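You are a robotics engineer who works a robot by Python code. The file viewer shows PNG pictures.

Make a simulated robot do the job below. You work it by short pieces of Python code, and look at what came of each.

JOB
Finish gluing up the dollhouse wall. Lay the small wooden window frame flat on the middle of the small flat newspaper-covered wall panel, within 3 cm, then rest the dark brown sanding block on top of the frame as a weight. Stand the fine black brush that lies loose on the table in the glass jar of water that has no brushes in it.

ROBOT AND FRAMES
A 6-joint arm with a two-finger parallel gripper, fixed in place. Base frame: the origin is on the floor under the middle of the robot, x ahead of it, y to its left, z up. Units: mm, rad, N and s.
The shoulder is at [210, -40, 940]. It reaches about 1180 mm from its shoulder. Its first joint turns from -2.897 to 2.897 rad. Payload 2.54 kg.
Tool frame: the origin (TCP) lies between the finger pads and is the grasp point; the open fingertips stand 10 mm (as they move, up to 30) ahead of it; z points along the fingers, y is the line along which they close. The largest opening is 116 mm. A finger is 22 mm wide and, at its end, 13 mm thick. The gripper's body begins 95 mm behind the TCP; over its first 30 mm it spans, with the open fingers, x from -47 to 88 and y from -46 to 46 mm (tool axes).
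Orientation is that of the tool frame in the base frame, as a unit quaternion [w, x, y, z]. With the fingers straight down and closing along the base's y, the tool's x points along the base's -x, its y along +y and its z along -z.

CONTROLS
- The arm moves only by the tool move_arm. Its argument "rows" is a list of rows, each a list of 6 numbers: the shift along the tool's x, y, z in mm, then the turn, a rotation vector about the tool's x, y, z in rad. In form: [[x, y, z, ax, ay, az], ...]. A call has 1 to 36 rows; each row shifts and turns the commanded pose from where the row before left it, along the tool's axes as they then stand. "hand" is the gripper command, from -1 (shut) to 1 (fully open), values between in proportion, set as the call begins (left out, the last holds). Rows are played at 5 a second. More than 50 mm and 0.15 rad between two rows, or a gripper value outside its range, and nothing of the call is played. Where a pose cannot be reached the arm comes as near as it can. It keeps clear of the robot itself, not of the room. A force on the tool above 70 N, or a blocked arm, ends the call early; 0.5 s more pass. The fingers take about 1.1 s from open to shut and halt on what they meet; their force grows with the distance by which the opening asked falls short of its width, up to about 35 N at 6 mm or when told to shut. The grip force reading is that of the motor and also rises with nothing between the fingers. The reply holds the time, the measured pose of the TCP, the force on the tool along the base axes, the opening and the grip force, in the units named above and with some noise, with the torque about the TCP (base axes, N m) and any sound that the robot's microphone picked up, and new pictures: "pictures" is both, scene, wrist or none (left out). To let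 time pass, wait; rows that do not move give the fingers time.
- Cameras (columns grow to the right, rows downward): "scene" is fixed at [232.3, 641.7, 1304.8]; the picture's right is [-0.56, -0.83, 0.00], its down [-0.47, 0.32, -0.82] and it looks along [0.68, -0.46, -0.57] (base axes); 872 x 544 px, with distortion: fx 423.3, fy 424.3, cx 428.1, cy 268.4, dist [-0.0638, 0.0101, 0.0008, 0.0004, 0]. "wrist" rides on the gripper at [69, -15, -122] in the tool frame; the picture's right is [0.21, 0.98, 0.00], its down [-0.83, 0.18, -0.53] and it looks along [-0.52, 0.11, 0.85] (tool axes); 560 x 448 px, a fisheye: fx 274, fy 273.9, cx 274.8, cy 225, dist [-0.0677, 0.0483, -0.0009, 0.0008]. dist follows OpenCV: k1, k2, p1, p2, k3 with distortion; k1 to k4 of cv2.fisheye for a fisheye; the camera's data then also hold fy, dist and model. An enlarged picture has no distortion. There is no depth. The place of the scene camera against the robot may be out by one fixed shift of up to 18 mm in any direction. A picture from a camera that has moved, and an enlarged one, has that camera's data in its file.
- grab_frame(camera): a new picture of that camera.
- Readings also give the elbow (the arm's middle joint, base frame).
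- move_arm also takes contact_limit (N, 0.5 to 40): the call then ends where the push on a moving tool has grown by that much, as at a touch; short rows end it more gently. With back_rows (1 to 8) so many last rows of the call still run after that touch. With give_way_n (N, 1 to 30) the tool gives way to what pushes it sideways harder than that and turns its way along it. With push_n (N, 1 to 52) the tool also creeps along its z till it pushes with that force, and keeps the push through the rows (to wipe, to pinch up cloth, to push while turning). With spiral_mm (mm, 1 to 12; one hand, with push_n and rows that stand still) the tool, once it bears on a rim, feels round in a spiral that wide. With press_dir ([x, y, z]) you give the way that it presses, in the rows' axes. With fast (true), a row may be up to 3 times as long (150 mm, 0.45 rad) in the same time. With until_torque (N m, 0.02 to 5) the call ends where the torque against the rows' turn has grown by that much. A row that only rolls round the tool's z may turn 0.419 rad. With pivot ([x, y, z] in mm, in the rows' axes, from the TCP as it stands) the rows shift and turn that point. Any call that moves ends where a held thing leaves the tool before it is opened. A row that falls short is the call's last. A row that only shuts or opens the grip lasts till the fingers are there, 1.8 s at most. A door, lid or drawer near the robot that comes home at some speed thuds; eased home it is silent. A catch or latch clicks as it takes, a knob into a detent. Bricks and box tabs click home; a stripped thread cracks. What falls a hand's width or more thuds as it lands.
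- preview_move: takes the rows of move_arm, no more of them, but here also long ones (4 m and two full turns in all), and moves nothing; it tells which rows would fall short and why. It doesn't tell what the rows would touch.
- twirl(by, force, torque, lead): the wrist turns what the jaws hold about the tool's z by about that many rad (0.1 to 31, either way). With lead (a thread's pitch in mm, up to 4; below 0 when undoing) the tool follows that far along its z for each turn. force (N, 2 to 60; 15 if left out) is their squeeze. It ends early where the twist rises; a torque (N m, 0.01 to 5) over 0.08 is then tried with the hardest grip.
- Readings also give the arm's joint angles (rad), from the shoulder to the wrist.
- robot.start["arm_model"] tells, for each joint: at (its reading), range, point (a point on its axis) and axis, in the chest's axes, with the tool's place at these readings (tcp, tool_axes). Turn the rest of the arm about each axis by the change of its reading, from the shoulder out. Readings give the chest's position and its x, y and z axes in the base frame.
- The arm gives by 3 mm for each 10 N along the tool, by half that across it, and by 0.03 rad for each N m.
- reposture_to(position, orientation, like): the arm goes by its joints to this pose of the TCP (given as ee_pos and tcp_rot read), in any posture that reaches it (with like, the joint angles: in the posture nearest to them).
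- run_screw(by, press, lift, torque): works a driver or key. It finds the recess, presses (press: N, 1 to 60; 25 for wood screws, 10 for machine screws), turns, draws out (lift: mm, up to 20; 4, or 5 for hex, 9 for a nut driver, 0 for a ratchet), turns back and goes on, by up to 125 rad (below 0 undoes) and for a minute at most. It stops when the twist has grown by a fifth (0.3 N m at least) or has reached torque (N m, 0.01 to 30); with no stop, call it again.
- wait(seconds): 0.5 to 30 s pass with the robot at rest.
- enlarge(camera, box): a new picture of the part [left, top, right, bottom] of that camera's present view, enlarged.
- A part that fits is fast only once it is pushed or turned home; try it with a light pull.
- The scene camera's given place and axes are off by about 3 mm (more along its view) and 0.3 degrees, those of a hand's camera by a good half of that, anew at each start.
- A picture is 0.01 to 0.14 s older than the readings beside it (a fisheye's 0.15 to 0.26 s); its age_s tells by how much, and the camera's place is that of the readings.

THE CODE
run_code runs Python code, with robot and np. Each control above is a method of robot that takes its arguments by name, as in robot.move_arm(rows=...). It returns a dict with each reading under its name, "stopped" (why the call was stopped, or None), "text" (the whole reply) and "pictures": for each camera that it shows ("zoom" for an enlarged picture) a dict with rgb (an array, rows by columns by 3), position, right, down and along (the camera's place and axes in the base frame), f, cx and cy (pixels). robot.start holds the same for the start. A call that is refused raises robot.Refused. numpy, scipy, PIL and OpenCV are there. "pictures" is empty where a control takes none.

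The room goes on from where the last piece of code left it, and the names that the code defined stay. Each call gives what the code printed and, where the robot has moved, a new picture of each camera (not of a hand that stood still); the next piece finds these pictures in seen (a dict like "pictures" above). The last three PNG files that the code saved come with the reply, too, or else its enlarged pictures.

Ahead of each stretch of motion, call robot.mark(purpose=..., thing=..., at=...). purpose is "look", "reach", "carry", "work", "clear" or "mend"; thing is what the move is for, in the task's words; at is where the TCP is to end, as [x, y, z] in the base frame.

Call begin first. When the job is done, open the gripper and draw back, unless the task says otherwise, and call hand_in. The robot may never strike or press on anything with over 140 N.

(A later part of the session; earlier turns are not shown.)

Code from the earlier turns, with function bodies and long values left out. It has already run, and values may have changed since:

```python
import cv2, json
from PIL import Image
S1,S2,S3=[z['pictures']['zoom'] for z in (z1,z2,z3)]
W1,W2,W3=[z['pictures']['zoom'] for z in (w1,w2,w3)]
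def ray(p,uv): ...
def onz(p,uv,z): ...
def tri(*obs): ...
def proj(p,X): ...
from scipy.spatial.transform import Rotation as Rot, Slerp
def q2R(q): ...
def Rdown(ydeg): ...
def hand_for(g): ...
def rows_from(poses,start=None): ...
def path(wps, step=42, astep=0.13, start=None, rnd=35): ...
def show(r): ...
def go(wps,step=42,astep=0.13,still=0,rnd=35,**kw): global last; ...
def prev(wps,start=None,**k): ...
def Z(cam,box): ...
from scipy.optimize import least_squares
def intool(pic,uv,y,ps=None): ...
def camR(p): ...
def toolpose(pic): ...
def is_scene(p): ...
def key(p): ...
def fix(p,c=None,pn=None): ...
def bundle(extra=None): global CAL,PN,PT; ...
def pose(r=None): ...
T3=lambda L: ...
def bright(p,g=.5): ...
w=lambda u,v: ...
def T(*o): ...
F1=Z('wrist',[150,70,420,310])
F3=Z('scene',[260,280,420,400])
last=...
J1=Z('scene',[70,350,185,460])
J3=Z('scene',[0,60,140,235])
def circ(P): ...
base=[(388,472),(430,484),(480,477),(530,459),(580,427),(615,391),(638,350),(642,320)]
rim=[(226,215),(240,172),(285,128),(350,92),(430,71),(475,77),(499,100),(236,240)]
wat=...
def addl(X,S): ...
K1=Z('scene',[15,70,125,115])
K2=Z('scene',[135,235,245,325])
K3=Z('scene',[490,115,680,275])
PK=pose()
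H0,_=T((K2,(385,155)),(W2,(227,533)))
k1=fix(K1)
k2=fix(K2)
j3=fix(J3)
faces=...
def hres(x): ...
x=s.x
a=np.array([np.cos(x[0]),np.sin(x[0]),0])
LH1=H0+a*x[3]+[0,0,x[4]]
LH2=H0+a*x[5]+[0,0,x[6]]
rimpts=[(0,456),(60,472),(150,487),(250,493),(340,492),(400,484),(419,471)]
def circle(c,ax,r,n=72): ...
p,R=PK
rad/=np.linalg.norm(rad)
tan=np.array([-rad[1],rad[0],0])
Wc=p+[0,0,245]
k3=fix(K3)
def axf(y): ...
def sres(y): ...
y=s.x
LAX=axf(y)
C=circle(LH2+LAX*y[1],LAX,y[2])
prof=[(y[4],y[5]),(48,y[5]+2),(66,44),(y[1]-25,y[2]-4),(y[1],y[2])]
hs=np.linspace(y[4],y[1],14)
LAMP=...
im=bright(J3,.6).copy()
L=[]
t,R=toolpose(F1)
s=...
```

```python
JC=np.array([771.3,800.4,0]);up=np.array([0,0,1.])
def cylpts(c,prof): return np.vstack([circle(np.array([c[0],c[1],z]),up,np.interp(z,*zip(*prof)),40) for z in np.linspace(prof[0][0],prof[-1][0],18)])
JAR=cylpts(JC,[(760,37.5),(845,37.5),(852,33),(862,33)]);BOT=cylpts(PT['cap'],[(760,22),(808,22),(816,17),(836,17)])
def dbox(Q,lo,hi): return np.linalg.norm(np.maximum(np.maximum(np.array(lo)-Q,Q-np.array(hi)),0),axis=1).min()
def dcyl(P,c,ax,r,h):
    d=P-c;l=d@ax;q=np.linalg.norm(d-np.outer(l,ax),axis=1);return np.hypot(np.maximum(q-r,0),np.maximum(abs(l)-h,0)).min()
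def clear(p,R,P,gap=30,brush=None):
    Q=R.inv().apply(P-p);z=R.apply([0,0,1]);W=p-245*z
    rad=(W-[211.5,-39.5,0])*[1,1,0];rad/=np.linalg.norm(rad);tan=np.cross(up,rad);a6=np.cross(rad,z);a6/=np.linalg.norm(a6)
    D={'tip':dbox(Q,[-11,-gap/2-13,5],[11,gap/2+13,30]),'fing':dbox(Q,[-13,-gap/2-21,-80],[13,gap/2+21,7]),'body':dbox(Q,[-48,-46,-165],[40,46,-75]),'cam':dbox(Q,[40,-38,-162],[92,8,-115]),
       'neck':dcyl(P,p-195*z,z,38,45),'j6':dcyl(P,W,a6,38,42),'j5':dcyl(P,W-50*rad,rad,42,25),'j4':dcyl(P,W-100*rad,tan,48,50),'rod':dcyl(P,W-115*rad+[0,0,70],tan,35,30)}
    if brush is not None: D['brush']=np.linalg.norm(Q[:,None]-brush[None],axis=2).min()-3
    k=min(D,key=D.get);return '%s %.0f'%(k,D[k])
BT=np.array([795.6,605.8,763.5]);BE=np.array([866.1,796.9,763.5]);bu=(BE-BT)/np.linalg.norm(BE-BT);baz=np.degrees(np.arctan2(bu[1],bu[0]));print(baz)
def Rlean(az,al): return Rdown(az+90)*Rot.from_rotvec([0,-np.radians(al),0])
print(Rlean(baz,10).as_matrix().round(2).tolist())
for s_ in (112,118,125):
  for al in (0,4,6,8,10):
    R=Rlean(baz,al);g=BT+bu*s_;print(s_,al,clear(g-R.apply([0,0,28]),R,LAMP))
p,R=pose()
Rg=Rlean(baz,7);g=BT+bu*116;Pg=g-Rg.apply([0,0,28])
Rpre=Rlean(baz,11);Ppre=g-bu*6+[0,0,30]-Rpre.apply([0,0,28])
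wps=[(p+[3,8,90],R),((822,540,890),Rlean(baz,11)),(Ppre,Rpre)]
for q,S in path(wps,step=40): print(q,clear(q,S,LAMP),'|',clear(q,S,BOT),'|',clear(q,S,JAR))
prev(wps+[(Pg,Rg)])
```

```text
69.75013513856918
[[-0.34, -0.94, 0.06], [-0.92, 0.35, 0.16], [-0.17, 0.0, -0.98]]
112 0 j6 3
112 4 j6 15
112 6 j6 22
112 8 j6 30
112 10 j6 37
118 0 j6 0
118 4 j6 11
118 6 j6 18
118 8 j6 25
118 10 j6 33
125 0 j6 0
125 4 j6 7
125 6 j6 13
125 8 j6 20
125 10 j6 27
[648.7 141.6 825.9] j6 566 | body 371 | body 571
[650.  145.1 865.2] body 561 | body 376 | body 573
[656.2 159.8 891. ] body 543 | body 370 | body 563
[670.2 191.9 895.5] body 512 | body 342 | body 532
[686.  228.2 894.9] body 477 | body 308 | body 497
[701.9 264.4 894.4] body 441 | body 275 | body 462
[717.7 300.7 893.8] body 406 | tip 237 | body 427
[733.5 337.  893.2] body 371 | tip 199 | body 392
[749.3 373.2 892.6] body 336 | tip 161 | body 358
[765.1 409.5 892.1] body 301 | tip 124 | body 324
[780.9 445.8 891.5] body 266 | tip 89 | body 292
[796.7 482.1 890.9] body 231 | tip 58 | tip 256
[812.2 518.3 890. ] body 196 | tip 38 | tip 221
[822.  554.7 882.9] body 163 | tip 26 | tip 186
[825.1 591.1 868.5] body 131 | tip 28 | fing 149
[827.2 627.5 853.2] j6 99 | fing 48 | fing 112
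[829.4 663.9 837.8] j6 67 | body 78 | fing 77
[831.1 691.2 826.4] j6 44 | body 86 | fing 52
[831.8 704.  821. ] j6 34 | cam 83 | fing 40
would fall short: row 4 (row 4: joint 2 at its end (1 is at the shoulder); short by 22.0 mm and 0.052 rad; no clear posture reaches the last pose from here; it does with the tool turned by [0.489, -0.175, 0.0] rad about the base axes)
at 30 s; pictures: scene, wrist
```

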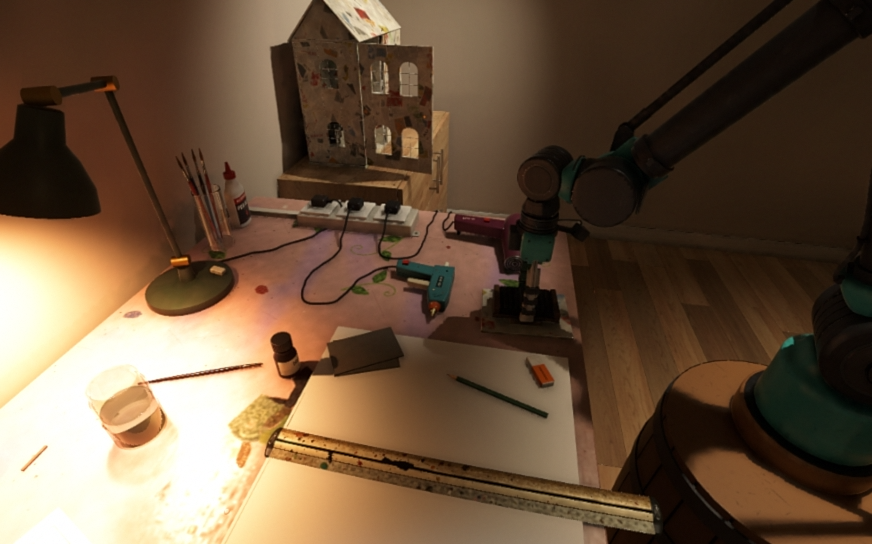

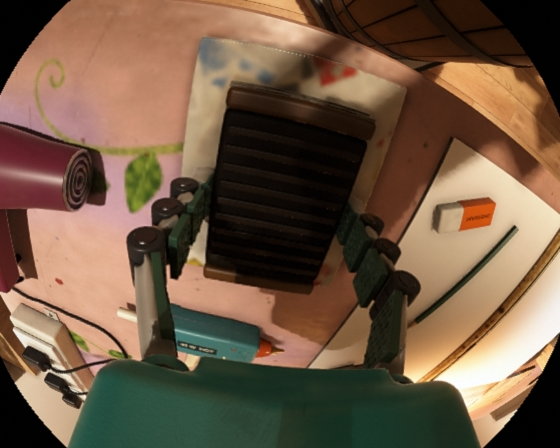

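```python
def reach(p,R):
    W=p-245*R.apply([0,0,1])-[211.5,-39.5,940];return np.hypot(np.hypot(*W[:2])-100,W[2])
for s_ in (105,116,125):
  for al in (10,12,14,16,18,20,22):
    R_=Rlean(baz,al);g=BT+bu*s_;P_=g-R_.apply([0,0,29])
    t=robot.preview_move(rows=rows_from([(np.array(a,float),b) for a,b in wps[:2]+[(P_,R_)]]))['text']
    print(s_,al,round(reach(P_,R_)),clear(P_,R_,LAMP),t[:110])
```

```text
105 10 829 j6 43 every row is in reach
105 12 820 j6 52 every row is in reach
105 14 811 j6 61 every row is in reach
105 16 803 j6 70 every row is in reach
105 18 794 j6 79 every row is in reach
105 20 785 j6 88 every row is in reach
105 22 776 j6 97 every row is in reach
116 10 839 j6 34 every row is in reach
116 12 830 j6 42 every row is in reach
116 14 822 j6 51 every row is in reach
116 16 813 j6 60 every row is in reach
116 18 804 j6 69 every row is in reach
116 20 795 j6 78 every row is in reach
116 22 787 j6 87 every row is in reach
125 10 848 j6 27 would fall short: row 3 (row 3: joint 2 at its end (1 is at the shoulder); short by 15.0 mm and 0.0 rad; no cl
125 12 839 j6 35 every row is in reach
125 14 830 j6 43 every row is in reach
125 16 821 j6 52 every row is in reach
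125 18 812 j6 61 every row is in reach
125 20 804 j6 70 every row is in reach
125 22 795 j6 79 every row is in reach
at 30 s; pictures: scene, wrist
```

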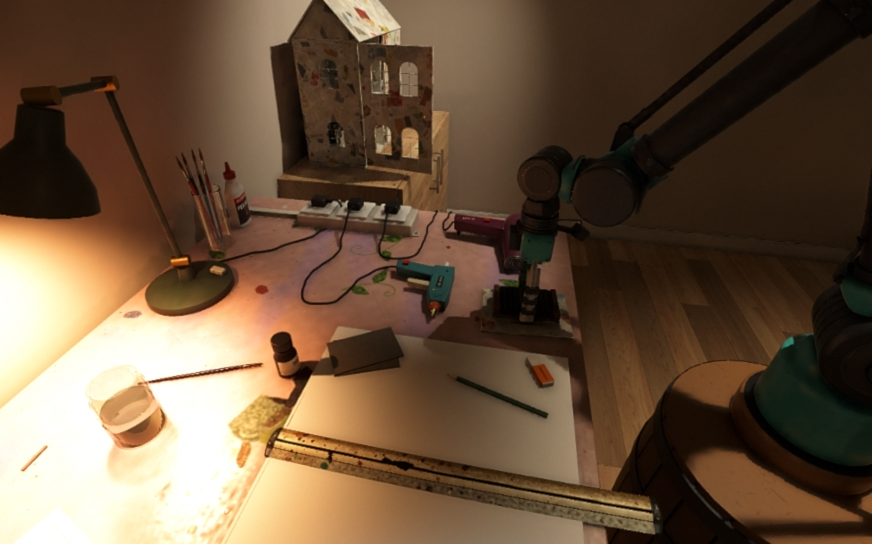

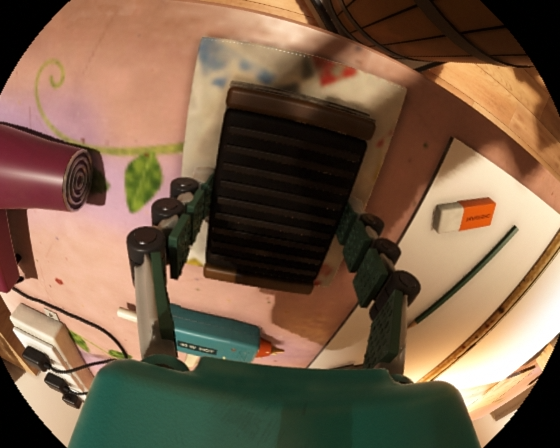

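```python
p,R=pose()
robot.mark(purpose='clear',thing='dark brown sanding block',at=(p+[3,8,55]).tolist())
last=robot.move_arm(rows=[[0]*6]+rows_from([(p+[0,0,18],R),(p+[3,8,55],R)]),hand=hand_for(104));show(last)
SG=118;Rg=Rlean(baz,12);g=BT+bu*SG
Ppre=g-bu*6+[0,0,28]-Rg.apply([0,0,30])
wps=[((822,535,895),Rlean(baz,12)),(Ppre,Rg)]
for q,S in path(wps,step=40)[-8:]: print(q,round(reach(q,S)),clear(q,S,LAMP),'|',clear(q,S,BOT),'|',clear(q,S,JAR))
prev(wps)
H2=Z('scene',[465,255,595,350]);Image.fromarray(bright(H2,.6)).save('f3.png')
```

```text
{'stopped': None, 'time_s': 31.6, 'ee_pos': [650.2, 147.6, 860.0], 'tcp_rot': [-0.001, -0.415, 0.91, 0.0], 'force': [0.8, 0.2, 0.1], 'ft_torque': [-0.03, 0.04, -0.01], 'finger_gap': 104.6, 'grasp_force': 0.0, 'joint angles': [-0.403, 0.204, 0.0, 2.323, 0.0, 1.573, -0.454], 'elbow': [290.6, -4.4, 1374.3]}
joints allow a turn about the tool's z of: [3.316, -2.443]
[800.5 486.8 890.6] 678 body 228 | tip 55 | tip 251
[815.3 522.4 892.3] 708 body 194 | tip 40 | tip 217
[823.2 558.2 884.6] 733 body 162 | tip 27 | tip 182
[825.5 594.  869.3] 755 body 131 | tip 30 | tip 146
[827.7 629.8 853.7] 778 j6 101 | fing 50 | fing 110
[829.8 665.6 838. ] 802 j6 70 | body 78 | fing 76
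[831.5 692.5 826.3] 821 j6 47 | cam 85 | fing 50
[832.2 705.  820.8] 830 j6 37 | cam 81 | fing 39
every row is in reach
at 32 s; pictures: scene, wrist, f3.png
```

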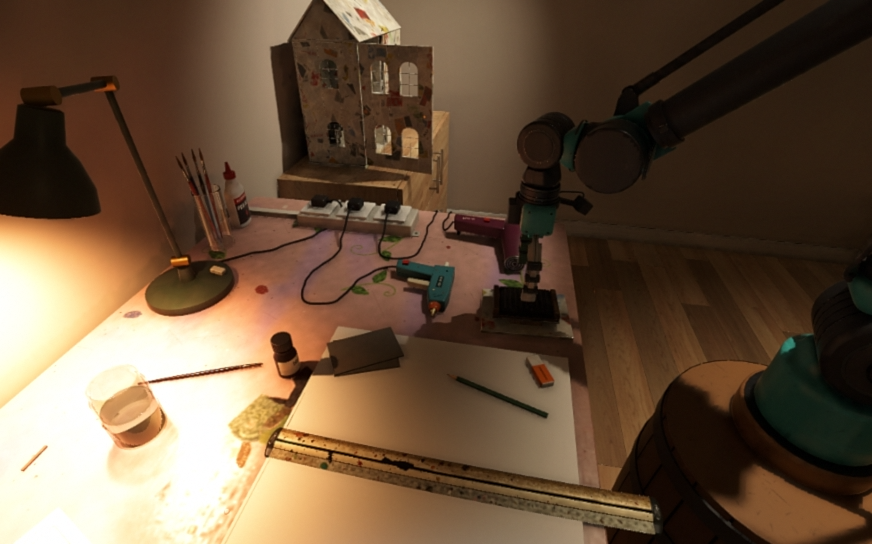

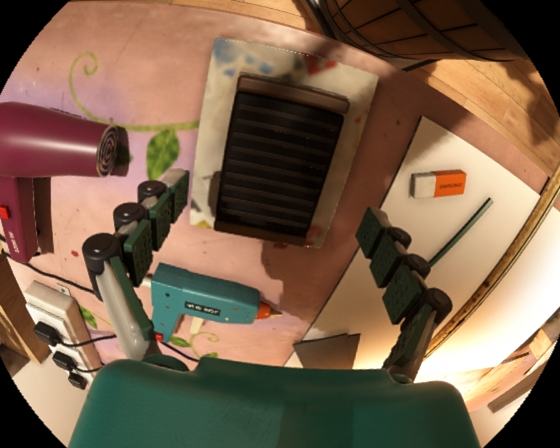

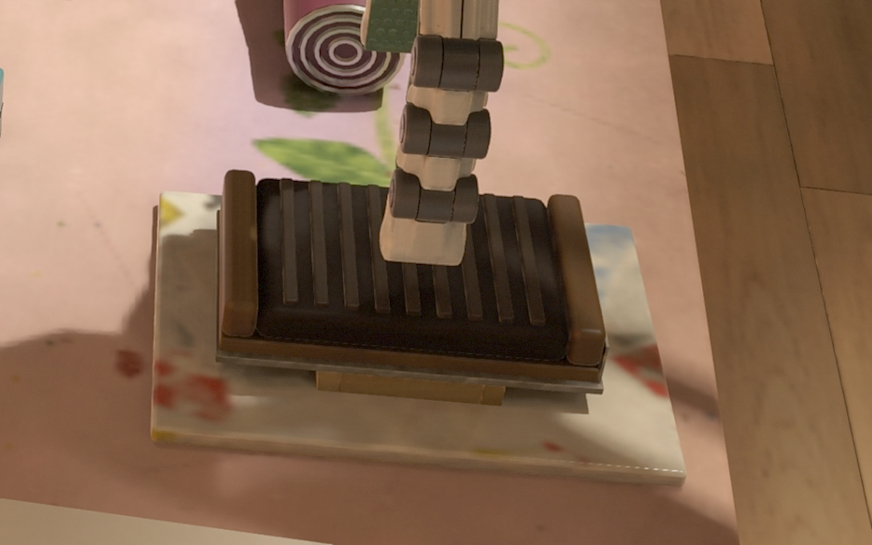

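```python
Ppre=g-bu*20+[0,0,28]-Rg.apply([0,0,30])
wps=[((826,535,897),Rlean(baz,12)),(Ppre,Rg)]
robot.mark(purpose='reach',thing='fine black brush',at=Ppre.tolist())
go(wps,step=38,still=2,hand=hand_for(30))
WL=robot.grab_frame(camera='wrist')['pictures']['wrist']
L1=Z('wrist',[190,40,400,340]);L2=Z('wrist',[320,200,480,380]);L3=Z('scene',[135,300,300,405])
```

```text
{'stopped': None, 'time_s': 36.2, 'ee_pos': [830.0, 690.2, 824.5], 'tcp_rot': [0.085, -0.565, 0.819, 0.062], 'force': [-0.6, 0.5, 0.4], 'ft_torque': [0.0, -0.02, 0.02], 'finger_gap': 30.0, 'grasp_force': 0.1, 'joint angles': [-0.845, 1.199, 0.0, 1.66, 0.084, 1.374, -0.372], 'elbow': [486.7, 268.2, 1102.6]}
mean force: [-0.16, 0.25, 0.26]
joints allow a turn about the tool's z of: [3.316, -2.618]
at 36 s; pictures: scene, wrist, 113_zoom.png, 114_zoom.png, 115_zoom.png
```

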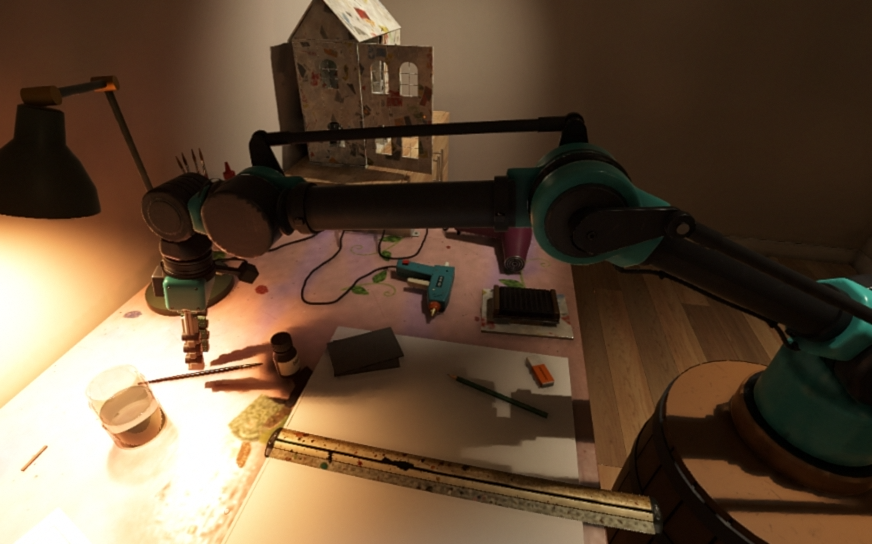

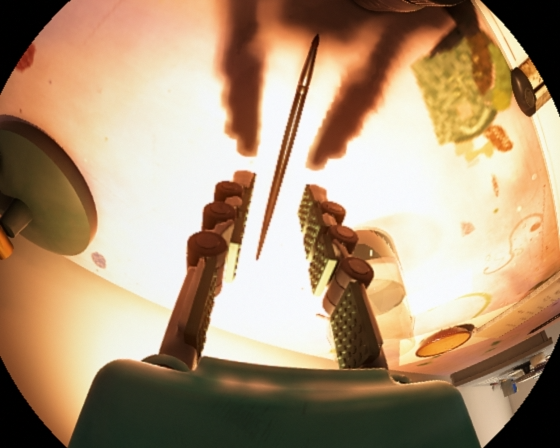

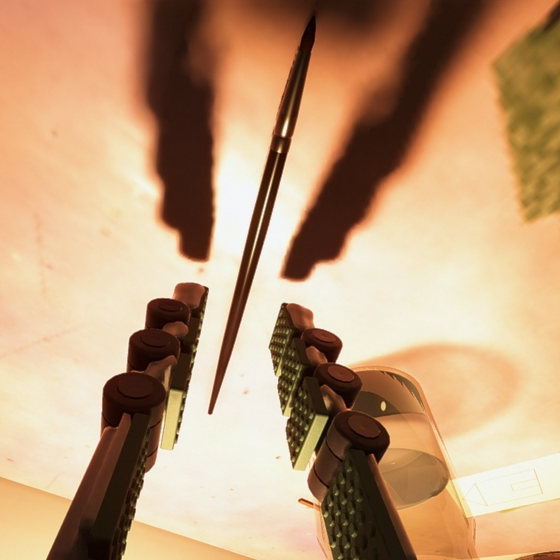

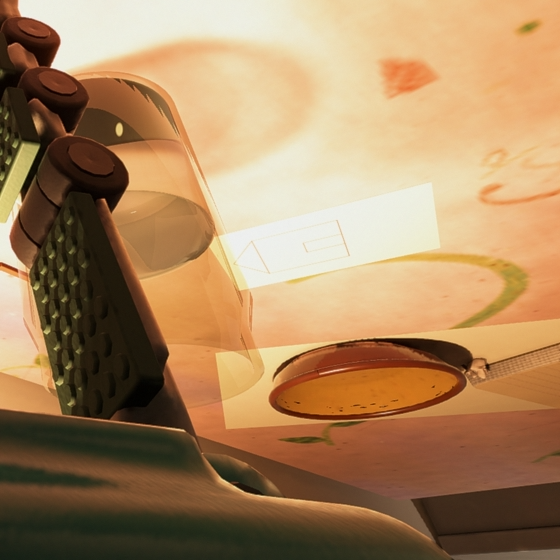

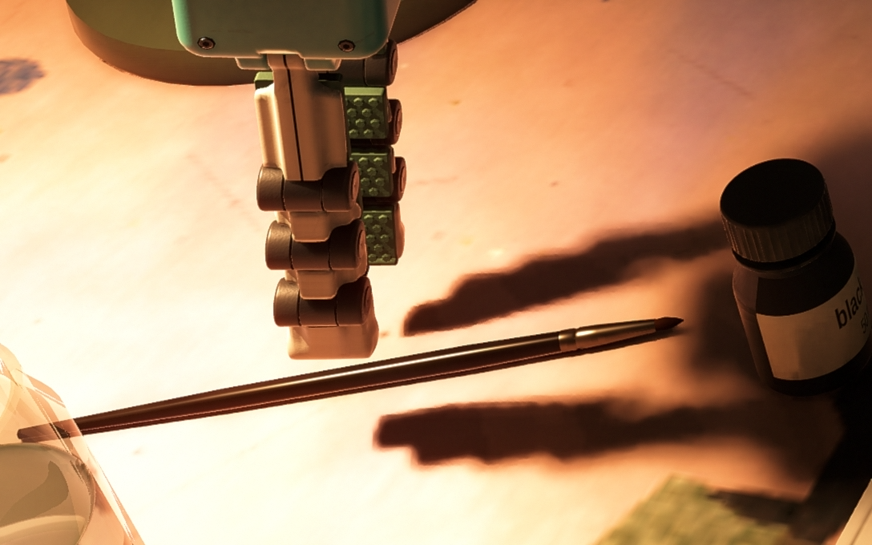

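```python
e,_=T((L1,(210,414)),(L3,(17,435)));f,_2=T((L1,(279,152)),(L3,(559,342)));t_,_3=T((L1,(315,14)),(L3,(684,320)))
print(e,_,f,_2,t_,_3)
t,R=toolpose(L1);print(t,pose()[0])
for uv in [(210,414),(243,287),(279,152),(315,14)]:
    X=onz(fix(L1),uv,763.5);print(X,R.inv().apply(X-t))
print('tips',proj(fix(L1),t+R.apply([10.9,-15,29.8])),(208,287),proj(fix(L1),t+R.apply([10.9,15,29.8])),(283,303))
im=L2['rgb'].copy()
for z,r in ((760,37.5),(815,34.3),(862,33)):
    for u in proj(fix(L2),circle(JC+[0,0,z],up,r)): cv2.circle(im,tuple(np.round(u).astype(int).tolist()),1,(0,0,255),-1)
Image.fromarray(cv2.resize(im,None,fx=1.6,fy=1.6)).save('j1.png')
L4=Z('wrist',[235,120,335,220]);Image.fromarray(L4['rgb']).save('j2.png');print(L4['f'])
```

```text
[866.2 797.3 763.7] [0.8, 0.8] [809.4 644.  763.8] [0.7, 0.7] [795.6 606.3 763.9] [0.6, 0.6]
[829.1 691.  824.8] [829.  691.2 824.3]
[866.8 798.5 763.5] [-98.6   2.3  83.8]
[831.5 702.9 763.5] [ 1.2  1.6 62.4]
[809.6 644.7 763.5] [61.9  1.5 49.4]
[795.7 606.9 763.5] [101.3   1.2  41. ]
tips [[209.3 286.4]] (208, 287) [[281.4 301.4]] (283, 303)
1408.8
at 36 s; pictures: j1.png, j2.png
```

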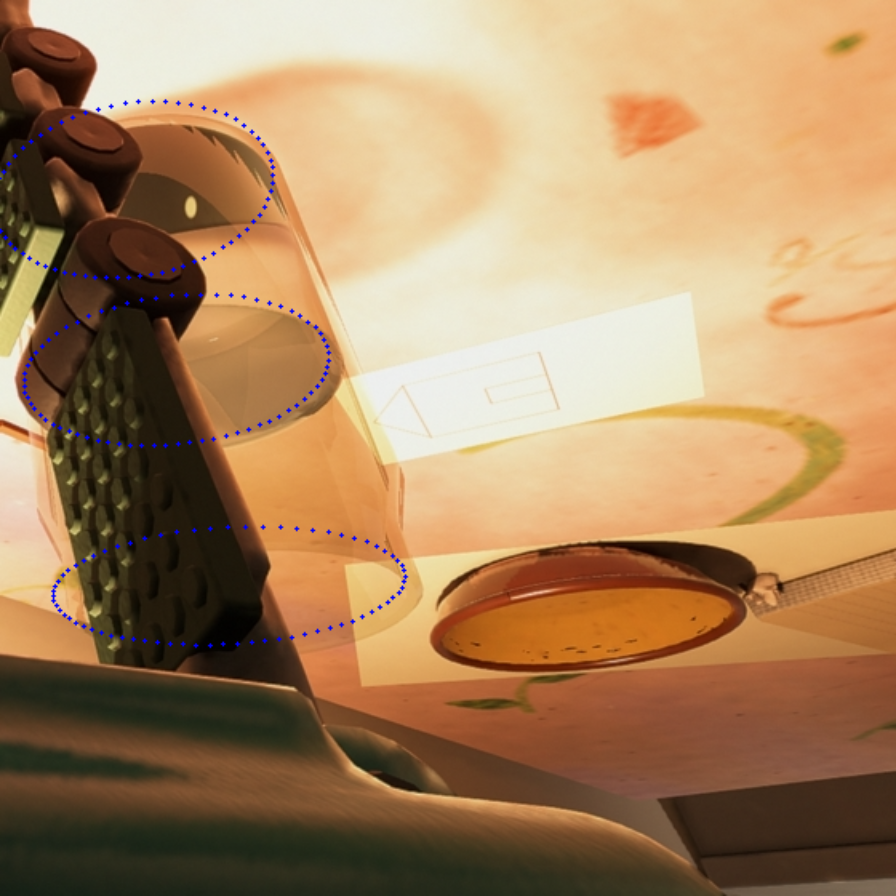

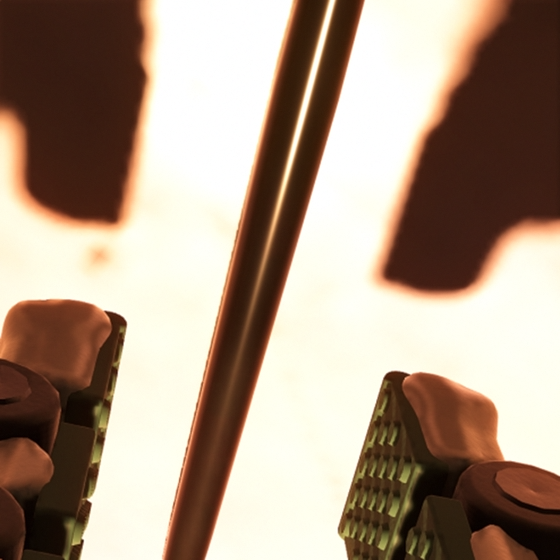

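```python
BT=np.array([795.7,606.7,763.8]);BE=np.array([866.5,798.0,763.8]);bu=(BE-BT)/np.linalg.norm(BE-BT)
Rg=Rlean(69.7,12);g=BT+bu*SG;g[2]=762.3
Pg=g-Rg.apply([0,0,30]);print(Pg,reach(Pg,Rg),clear(Pg,Rg,LAMP),clear(Pg,Rg,JAR))
robot.mark(purpose='reach',thing='fine black brush',at=Pg.tolist())
p,R=pose()
ps=path([(Pg+[0,0,6],Rg)],step=9)+[(Pg+[0,0,h],Rg) for h in (4,2.5,1.5,.5,-.5,-1.5,-2.5)]
last=robot.move_arm(rows=rows_from(ps),contact_limit=3);show(last)
L4=Z('wrist',[225,120,345,240]);L3=Z('scene',[150,330,250,400])
```

```text
[834.5 711.5 791.6] 832.8967861582282 j6 40 body 24
{'stopped': "stopped in row 13: the force on the tool changed by as much as was asked; the commanded pose now lies on the row's line, as far along as the tool got", 'time_s': 39.7, 'ee_pos': [837.6, 710.1, 791.3], 'tcp_rot': [0.085, -0.569, 0.816, 0.06], 'force': [0.9, -0.5, 1.5], 'ft_torque': [-0.02, 0.02, 0.0], 'finger_gap': 30.0, 'grasp_force': 0.1, 'joint angles': [-0.855, 1.349, 0.0, 1.581, 0.075, 1.375, -0.37], 'elbow': [496.1, 287.8, 1038.7]}
joints allow a turn about the tool's z of: [3.316, -2.618]
stopped in row 13: the force on the tool changed by as much as was asked; the commanded pose now lies on the row's line, as far along as the tool got
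at 40 s; pictures: scene, wrist, 119_zoom.png, 120_zoom.png
```

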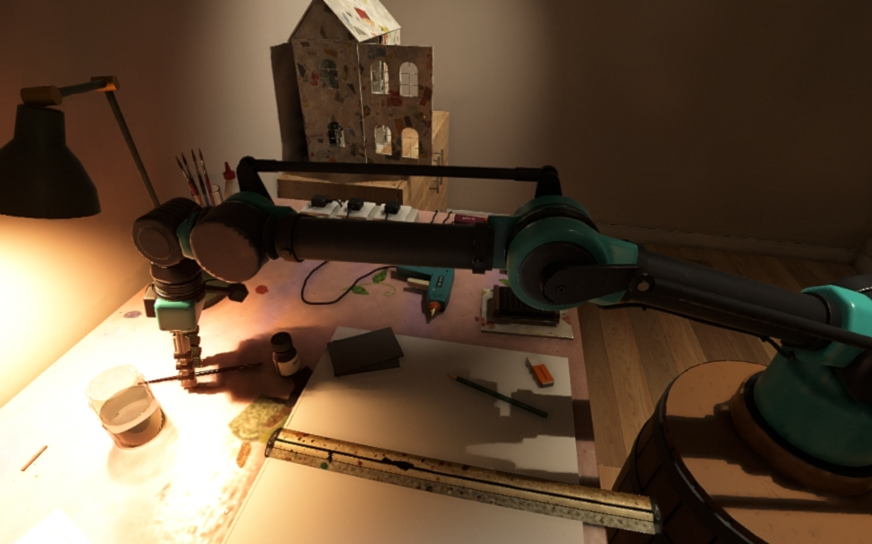

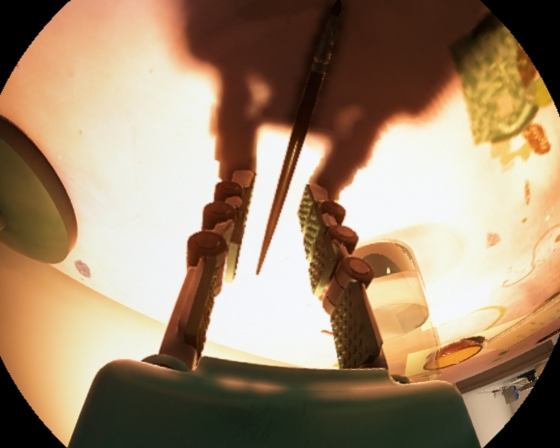

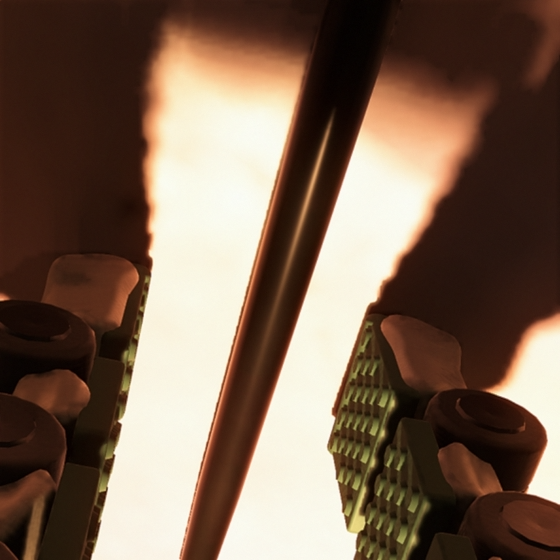

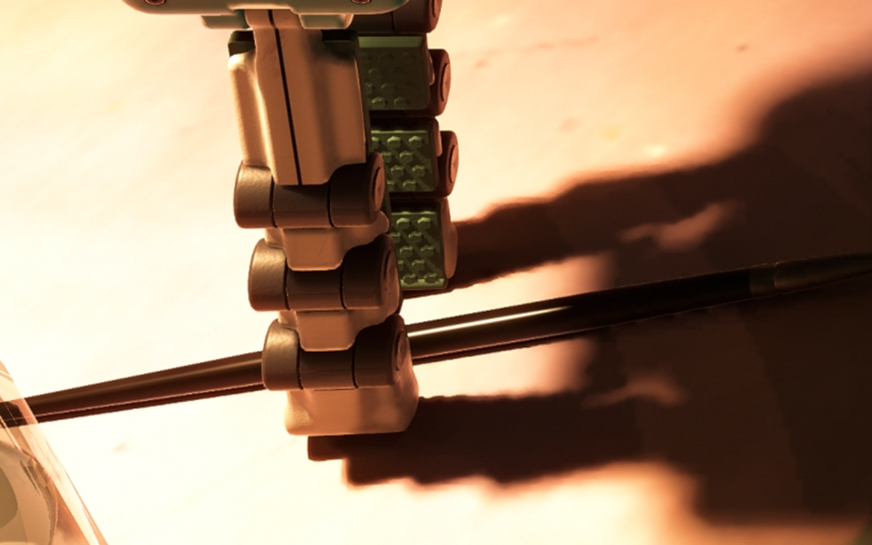

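```python
last=robot.move_arm(rows=[[0]*6]*2,hand=-1);show(last)
M1=Z('wrist',[225,120,345,240]);M3=Z('scene',[135,320,280,405]);M2=Z('wrist',[335,225,460,375])
```

```text
{'stopped': None, 'time_s': 40.8, 'ee_pos': [837.6, 709.8, 791.0], 'tcp_rot': [0.088, -0.569, 0.815, 0.061], 'force': [0.6, 0.3, 0.4], 'ft_torque': [-0.01, -0.01, 0.01], 'finger_gap': 7.7, 'grasp_force': 35.0, 'joint angles': [-0.855, 1.332, 0.0, 1.6, 0.077, 1.368, -0.37], 'elbow': [492.6, 284.9, 1045.2]}
mean force: [0.16, 0.12, -0.19]
joints allow a turn about the tool's z of: [3.316, -2.618]
at 41 s; pictures: scene, wrist, 123_zoom.png, 124_zoom.png, 125_zoom.png
```

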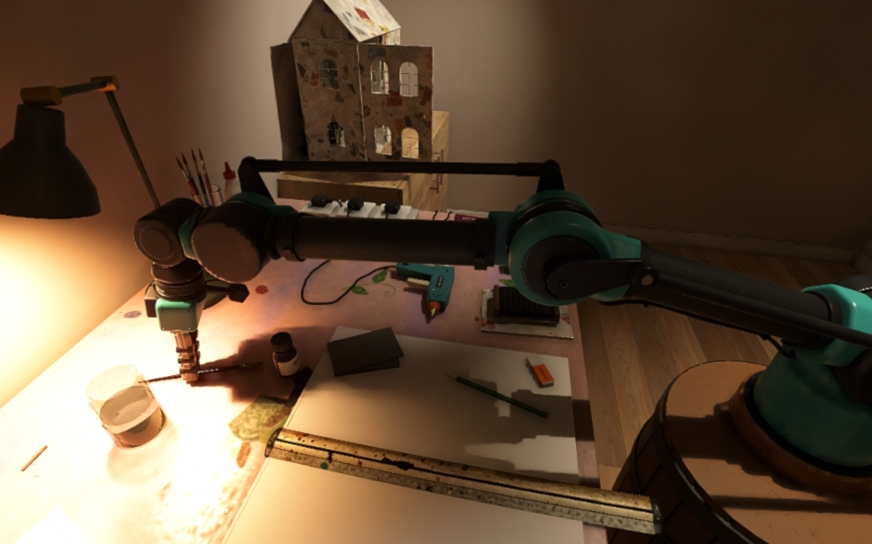

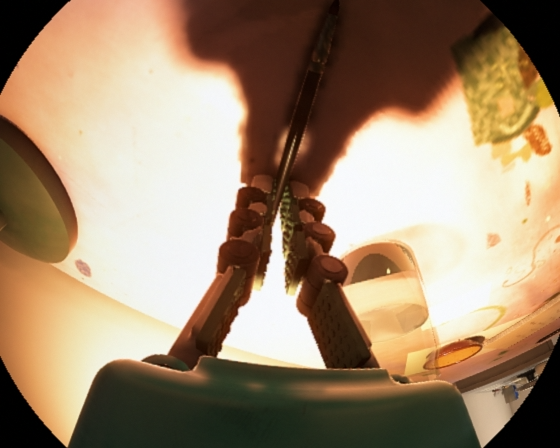

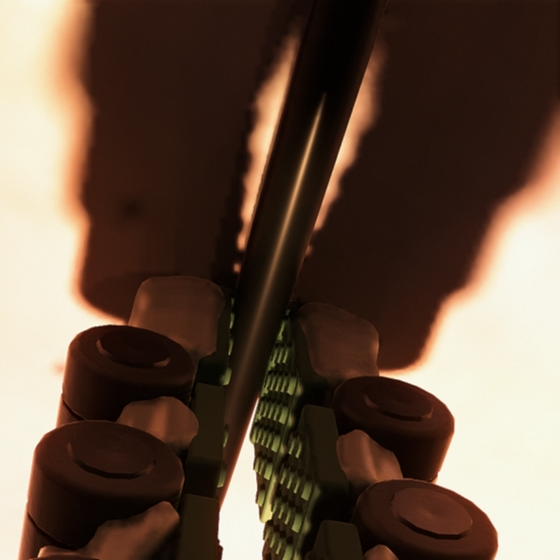

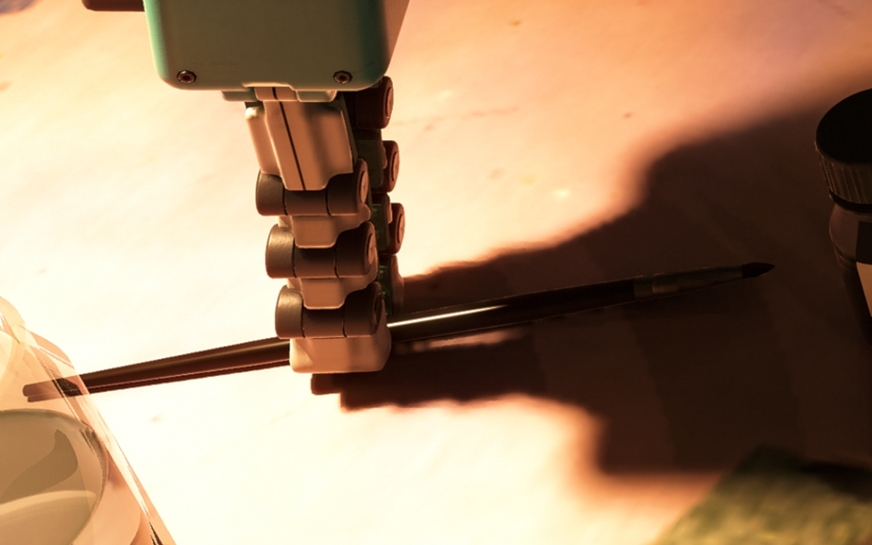

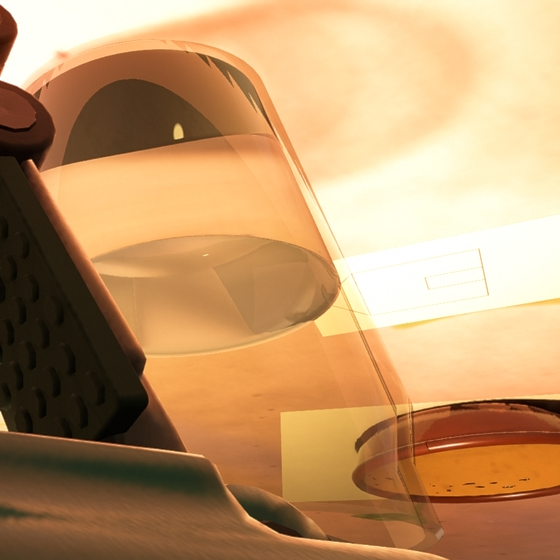

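```python
m2=fix(M2);j1=fix(J1);l2=fix(L2)
bw=[(30,80),(70,53),(120,41),(170,39),(220,50),(255,72)]
ww=[(100,256),(150,241),(220,234),(290,243),(330,262),(340,285),(320,317),(270,338),(200,353),(150,354)]
rw=[(262,368),(250,388),(215,403),(225,347)]
def jres(x):
    R=[]
    for pic,pts,z,r in ((j1,base,761,x[2]),(m2,bw,761,x[2]),(j1,wat,x[3],x[4]),(m2,ww,x[3],x[4]),(j1,rim,x[5],x[6]),(l2,rw,x[5],x[6])):
        c=np.array([x[0],x[1],z]);U=proj(pic,circle(c,up,r,2000));k=((c-pic['position'])@pic['along'])/pic['f']
        R+=[np.linalg.norm(U-uv,axis=1).min()*k for uv in pts]
    return R
s=least_squares(jres,[771,801,37.3,815,34.3,862,33]);print(s.x,np.round(s.fun,1))
JC=np.array([s.x[0],s.x[1],0]);ZR=s.x[5]
JAR=cylpts(JC,[(760,38),(ZR-15,38),(ZR-10,33.5),(ZR,33.5)])
p,R=pose()
bt=R.inv().apply(BT-p);be=R.inv().apply(BE-p);bt[1]=be[1]=0;print(bt,be)
BR=np.linspace(bt,be,40);bg=bt+(be-bt)*(bt[0]/(bt[0]-be[0]));print(bg)
def wj(p,R):
    z=R.apply([0,0,1]);W=p-245*z;rad=(W-[211.5,-39.5,0])*[1,1,0];rad/=np.linalg.norm(rad);tan=np.cross(up,rad)
    return round(np.degrees(np.arctan2(z@tan,-z[2]))),round(np.degrees(np.arccos(z@rad)))
AZ=62;u=np.array([np.cos(np.radians(AZ)),np.sin(np.radians(AZ)),0])
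Rj=Rlean(AZ,78)   # brush 24 deg from upright
def at_tip(X,R): return np.array(X)-R.apply(bt),R
def at_g(X,R): return np.array(X)-R.apply(bg),R
g0=p+R.apply(bg)
wps=[at_g(g0+[2,-10,28],Rlean(69.7,16)),at_g([826,715,880],Rlean(68,46)),at_g([800,760,975],Rlean(65,70)),at_tip(JC+u*8+[0,0,ZR+16],Rj)]
ps=path(wps,step=30,astep=0.11)
for q,S in ps: print(q,'tip',q+S.apply(bt),round(reach(q,S)),wj(q,S),clear(q,S,LAMP,8,BR),'|',clear(q,S,BOT,8,BR),'|',clear(q,S,JAR,8,BR))
fin=at_tip(JC-u*27+[0,0,767],Rlean(AZ,79))
print(fin[0],wj(*fin),clear(*fin,BOT,30),clear(*fin,JAR,20),fin[0]+fin[1].apply([92,0,-120]))
print(robot.preview_move(rows=rows_from(ps+[fin]))['text'])
```

```text
[768.3 799.8  35.2 817.5  34.1 865.   32.3] [1.6 0.1 1.  0.8 0.6 0.4 0.4 1.6 0.5 0.3 1.2 1.4 1.  1.1 0.5 0.1 0.1 0.
 0.2 0.2 0.4 0.3 0.3 0.  0.1 0.5 0.6 0.2 0.1 0.1 0.4 0.3 0.6 0.3 0.3 0.6
 0.  0.  0.4 0.6 0.  0.4 0.8 0.7 1.  0.1 0.3 0.7]
[115.    0.    2.6] [-84.3   0.   46. ]
[ 0.   0.  27.6]
[837.3 705.4 803.6] tip [798.9 601.3 773.3] 823 (5, 77) j6 47 | brush 24 | body 37
[836.4 699.  825. ] tip [798.6 597.6 786.1] 803 (7, 73) j6 66 | brush 22 | fing 55
[832.6 698.5 840.7] tip [795.9 601.4 791.1] 780 (9, 67) body 86 | brush 22 | fing 53
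[828.8 697.9 856.4] tip [793.6 606.3 796.5] 757 (12, 62) body 95 | brush 23 | brush 52
[825.1 697.4 872.2] tip [791.7 612.2 802.5] 735 (15, 57) body 103 | brush 26 | tip 50
[821.1 697.5 888.2] tip [790.  619.5 809.6] 715 (18, 52) body 106 | brush 32 | tip 52
[815.9 701.2 905.9] tip [787.4 631.2 819.2] 697 (21, 46) body 102 | brush 42 | tip 53
[809.4 708.9 925.6] tip [783.7 647.6 831.7] 683 (24, 41) body 93 | brush 59 | tip 54
[802.3 718.5 946.1] tip [779.8 666.5 846. ] 672 (28, 35) body 85 | brush 76 | tip 63
[795.3 728.7 966.2] tip [776.4 686.5 860.9] 663 (31, 30) brush 70 | cam 95 | brush 62
[790.  744.8 980.5] tip [774.6 711.9 871.3] 661 (35, 24) brush 56 | cam 97 | brush 48
[786.6 767.9 987.8] tip [772.8 739.6 877.2] 672 (34, 21) brush 51 | cam 105 | brush 27
[784.4 795.5 990.8] tip [772.4 771.6 878.9] 688 (33, 18) body 41 | cam 111 | brush 12
[782.8 816.1 993. ] tip [772.1 795.7 880.3] 700 (31, 15) body 33 | cam 117 | brush 29
[782.1 825.8 994.1] tip [772.  806.9 881. ] 706 (30, 14) body 32 | cam 121 | brush 27
[764.7 793.1 880.4] (33, 13) cam 43 fing 3 [701.2 673.6 813. ]
every row is in reach
at 41 s; pictures: scene, wrist
```

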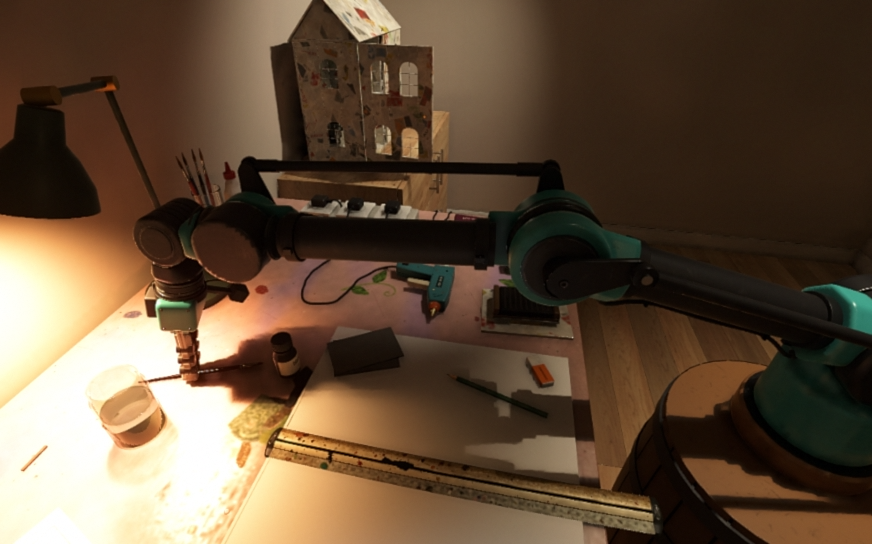

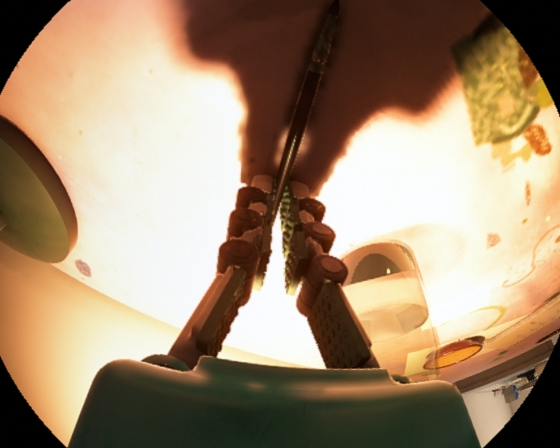

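```python
wps=[at_g(g0+[2,-8,28],Rlean(69.7,15)),at_g([826,715,882],Rlean(68,46)),at_g([798,756,978],Rlean(65,70)),at_tip(JC-u*4+[0,0,ZR+17],Rj)]
ps=path(wps,step=26,astep=0.10)
for q,S in ps[-7:]: print(q,'tip',q+S.apply(bt),wj(q,S),clear(q,S,LAMP,8,BR),'|',clear(q,S,JAR,8,BR))
robot.mark(purpose='carry',thing='fine black brush',at=wps[-1][0].tolist())
last=robot.move_arm(rows=rows_from(ps)+[[0]*6]*2);show(last)
N1=Z('wrist',[220,0,440,230]);N2=Z('scene',[0,170,230,460])
```

```text
[799.5 718.3 953.4] tip [777.8 668.5 852.1] (28, 34) brush 82 | brush 68
[792.6 727.8 971.6] tip [774.3 687.2 865.6] (32, 29) brush 63 | brush 64
[787.1 742.8 984. ] tip [771.9 710.4 874.7] (36, 24) brush 51 | brush 51
[783.1 763.6 990.2] tip [769.4 735.6 879.5] (35, 21) brush 47 | brush 31
[779.9 788.1 992.6] tip [767.9 764.4 880.6] (33, 18) body 48 | brush 13
[777.5 806.6 994.3] tip [766.9 786.2 881.6] (31, 15) body 41 | brush 23
[776.4 815.2 995.1] tip [766.4 796.3 882. ] (30, 14) body 38 | brush 31
{'stopped': None, 'time_s': 44.5, 'ee_pos': [776.9, 814.8, 996.4], 'tcp_rot': [0.539, -0.404, 0.664, 0.325], 'force': [0.1, -0.3, -0.5], 'ft_torque': [0.0, -0.02, 0.01], 'finger_gap': 7.7, 'grasp_force': 35.0, 'joint angles': [-0.955, 0.859, 0.0, 2.051, 0.559, 0.246, -0.576], 'elbow': [408.0, 236.1, 1229.4]}
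mean force: [-0.42, 0.64, -0.14]
joints allow a turn about the tool's z of: [3.491, -2.443]
at 45 s; pictures: scene, wrist, 130_zoom.png, 131_zoom.png
```

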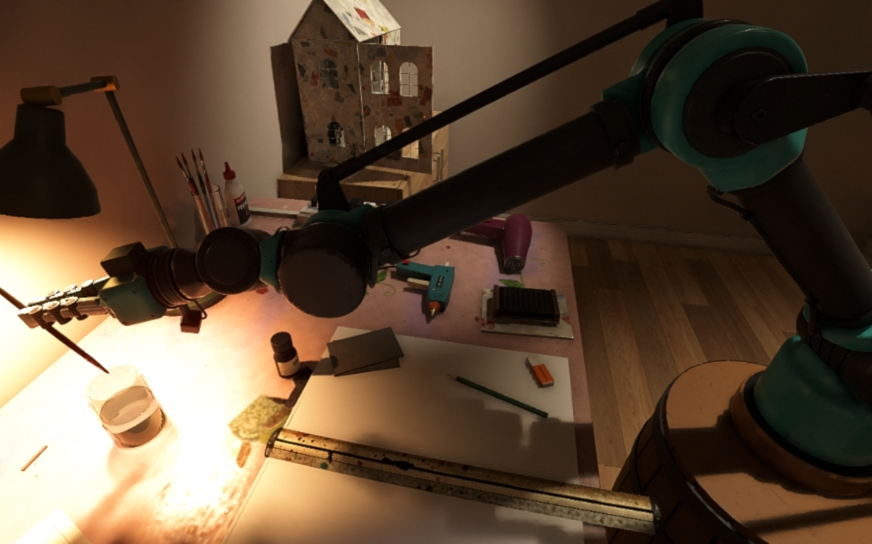

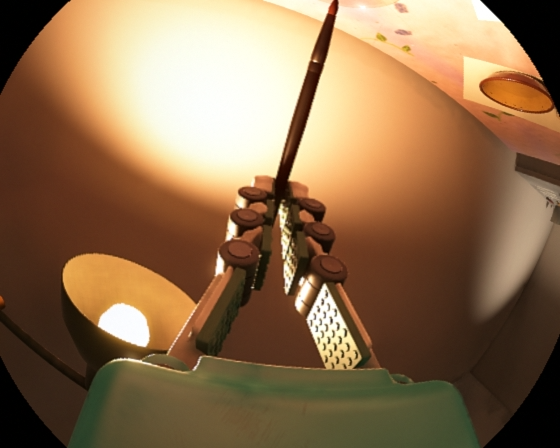

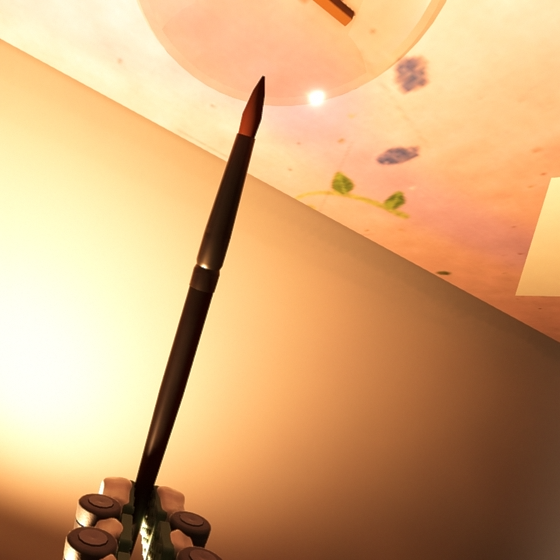

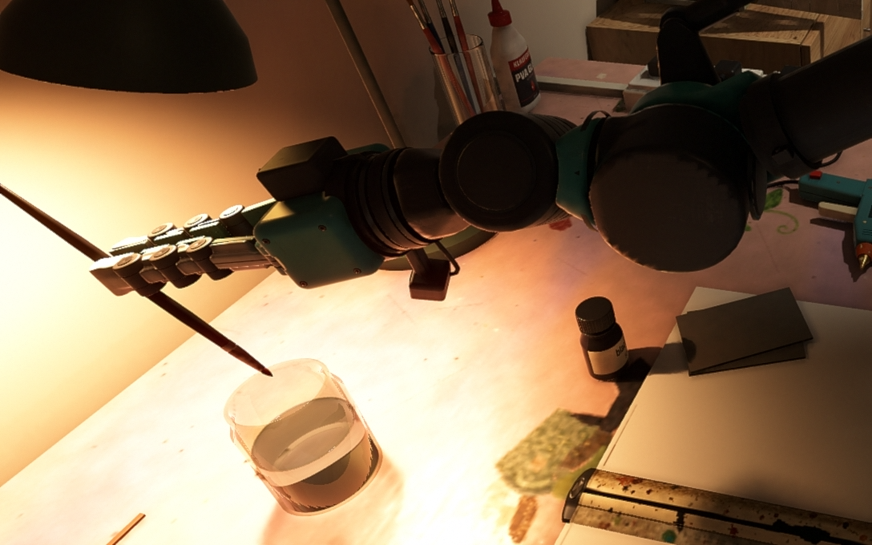

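```python
p,R=pose()
print('tip',T((N1,(264,75)),(N2,(273,376))),p+R.apply(bt))
rn=[(140,3),(155,40),(190,75),(240,99),(290,105),(350,88),(400,57),(430,25),(444,2)]
for z in (860,865,870): print(z,circ(np.array([onz(fix(N1),a_,z) for a_ in rn])),circ(np.array([onz(j1,a_,z) for a_ in rim]))[:2])
Rk=Rlean(AZ,81)
wps=[at_tip(JC-u*21+[0,0,778],Rk)]
ps=path(wps,step=20)+[at_tip(JC-u*22+[0,0,z],Rk) for z in (774,770,767)]
for q,S in ps: print(q,'tip',q+S.apply(bt),wj(q,S),clear(q,S,BOT,8,BR),'|',clear(q,S,JAR,8,BR),clear(q,S,JAR,24))
print(robot.preview_move(rows=rows_from(ps))['text'])
```

```text
tip (array([765. , 796.2, 883.5]), [1.1, 1.1]) [766.4 796.6 883.2]
860 (array([772.5, 811.3]), np.float64(34.7), array([-0.8,  0.6,  0.4,  0.1,  0.1, -0.8, -0.1,  0.3,  0.3])) (array([773.4, 801.1]), np.float64(33.2))
865 (array([770.2, 804.8]), np.float64(32.8), array([-0.8,  0.5,  0.4,  0.1,  0.1, -0.8, -0.1,  0.3,  0.3])) (array([767.2, 799.4]), np.float64(32.8))
870 (array([767.9, 798.2]), np.float64(30.9), array([-0.7,  0.5,  0.3,  0.1,  0.1, -0.7, -0.1,  0.3,  0.3])) (array([761.1, 797.7]), np.float64(32.4))
[775.  813.9 986.9] tip [765.7 795.2 873.8] (32, 14) cam 109 | brush 27 cam 99
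[773.2 810.2 968.3] tip [764.2 792.5 855. ] (34, 13) cam 91 | brush 22 body 87
[771.3 806.5 949.7] tip [762.8 789.8 836.2] (35, 13) cam 75 | brush 24 tip 68
[769.5 802.8 931.1] tip [761.4 787.  817.4] (36, 13) cam 60 | brush 21 tip 50
[767.7 799.  912.5] tip [760.  784.3 798.6] (37, 12) cam 51 | brush 18 tip 32
[766.3 796.2 898.5] tip [758.9 782.2 784.6] (38, 12) cam 48 | brush 15 tip 18
[765.7 794.9 892. ] tip [758.4 781.3 778. ] (39, 12) cam 47 | tip 13 tip 11
[765.2 794.  888. ] tip [757.9 780.4 774. ] (39, 12) cam 45 | tip 10 tip 8
[765.2 794.  884. ] tip [757.9 780.4 770. ] (39, 12) cam 44 | tip 7 tip 4
[765.2 794.  881. ] tip [757.9 780.4 767. ] (39, 12) cam 43 | fing 5 tip 2
every row is in reach
at 45 s; pictures: scene, wrist
```

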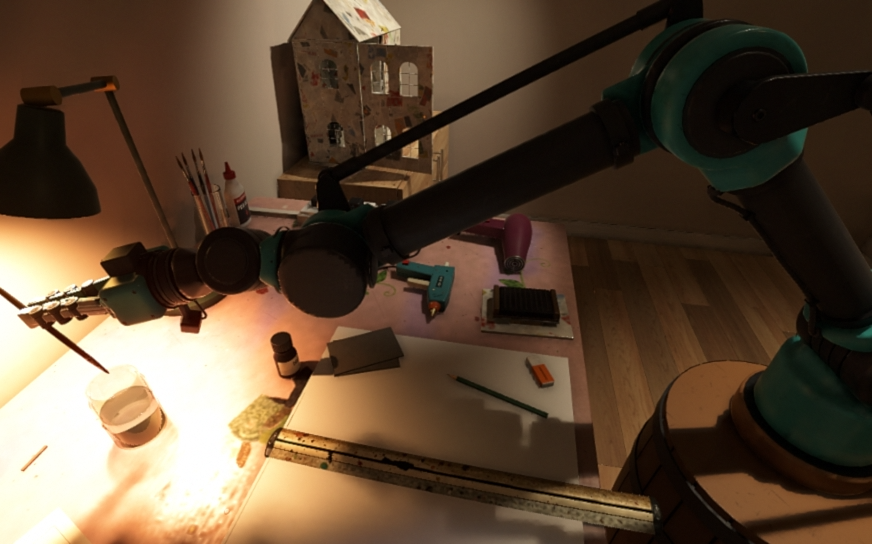

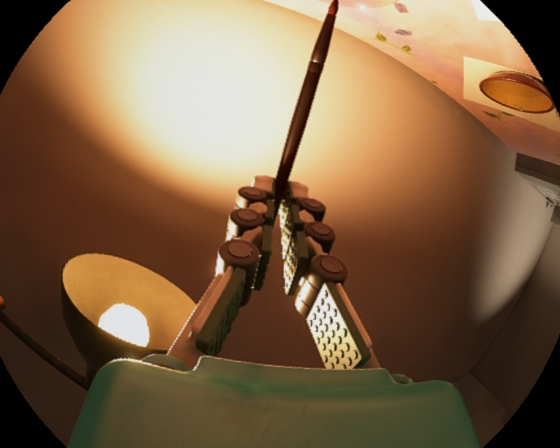

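```python
JC=np.array([769.3,801.3,0]);Rk=Rlean(AZ,80.5)
ps=path([at_tip(JC-u*21+[0,0,783],Rk)],step=20)+[at_tip(JC-u*22+[0,0,z],Rk) for z in (779,775.5,772.5,770.5,769)]
rows=rows_from(ps)
robot.mark(purpose='carry',thing='fine black brush',at=ps[-1][0].tolist())
last=robot.move_arm(rows=rows[:-5]);show(last)
if not last['stopped']:
    last=robot.move_arm(rows=rows[-5:],contact_limit=2);show(last)
O1=Z('wrist',[180,0,440,260]);O2=Z('scene',[40,300,200,460])
p,R=pose();print(p+R.apply(bt))
```

```text
{'stopped': None, 'time_s': 46.4, 'ee_pos': [767.5, 797.6, 895.4], 'tcp_rot': [0.551, -0.395, 0.657, 0.33], 'force': [0.3, 1.2, -0.7], 'ft_torque': [0.01, 0.02, -0.02], 'finger_gap': 7.7, 'grasp_force': 34.3, 'joint angles': [-0.953, 0.955, 0.0, 2.276, 0.628, 0.215, -0.641], 'elbow': [421.5, 256.3, 1195.9]}
joints allow a turn about the tool's z of: [3.665, -2.443]
{'stopped': None, 'time_s': 47.6, 'ee_pos': [765.2, 796.7, 882.8], 'tcp_rot': [0.551, -0.395, 0.657, 0.331], 'force': [0.5, 0.2, -0.4], 'ft_torque': [0.0, 0.02, 0.01], 'finger_gap': 7.7, 'grasp_force': 34.4, 'joint angles': [-0.953, 0.976, 0.0, 2.299, 0.63, 0.215, -0.642], 'elbow': [425.8, 261.9, 1188.3]}
joints allow a turn about the tool's z of: [3.665, -2.443]
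[756.  782.2 768.9]
at 48 s; pictures: scene, wrist, 137_zoom.png, 138_zoom.png
```

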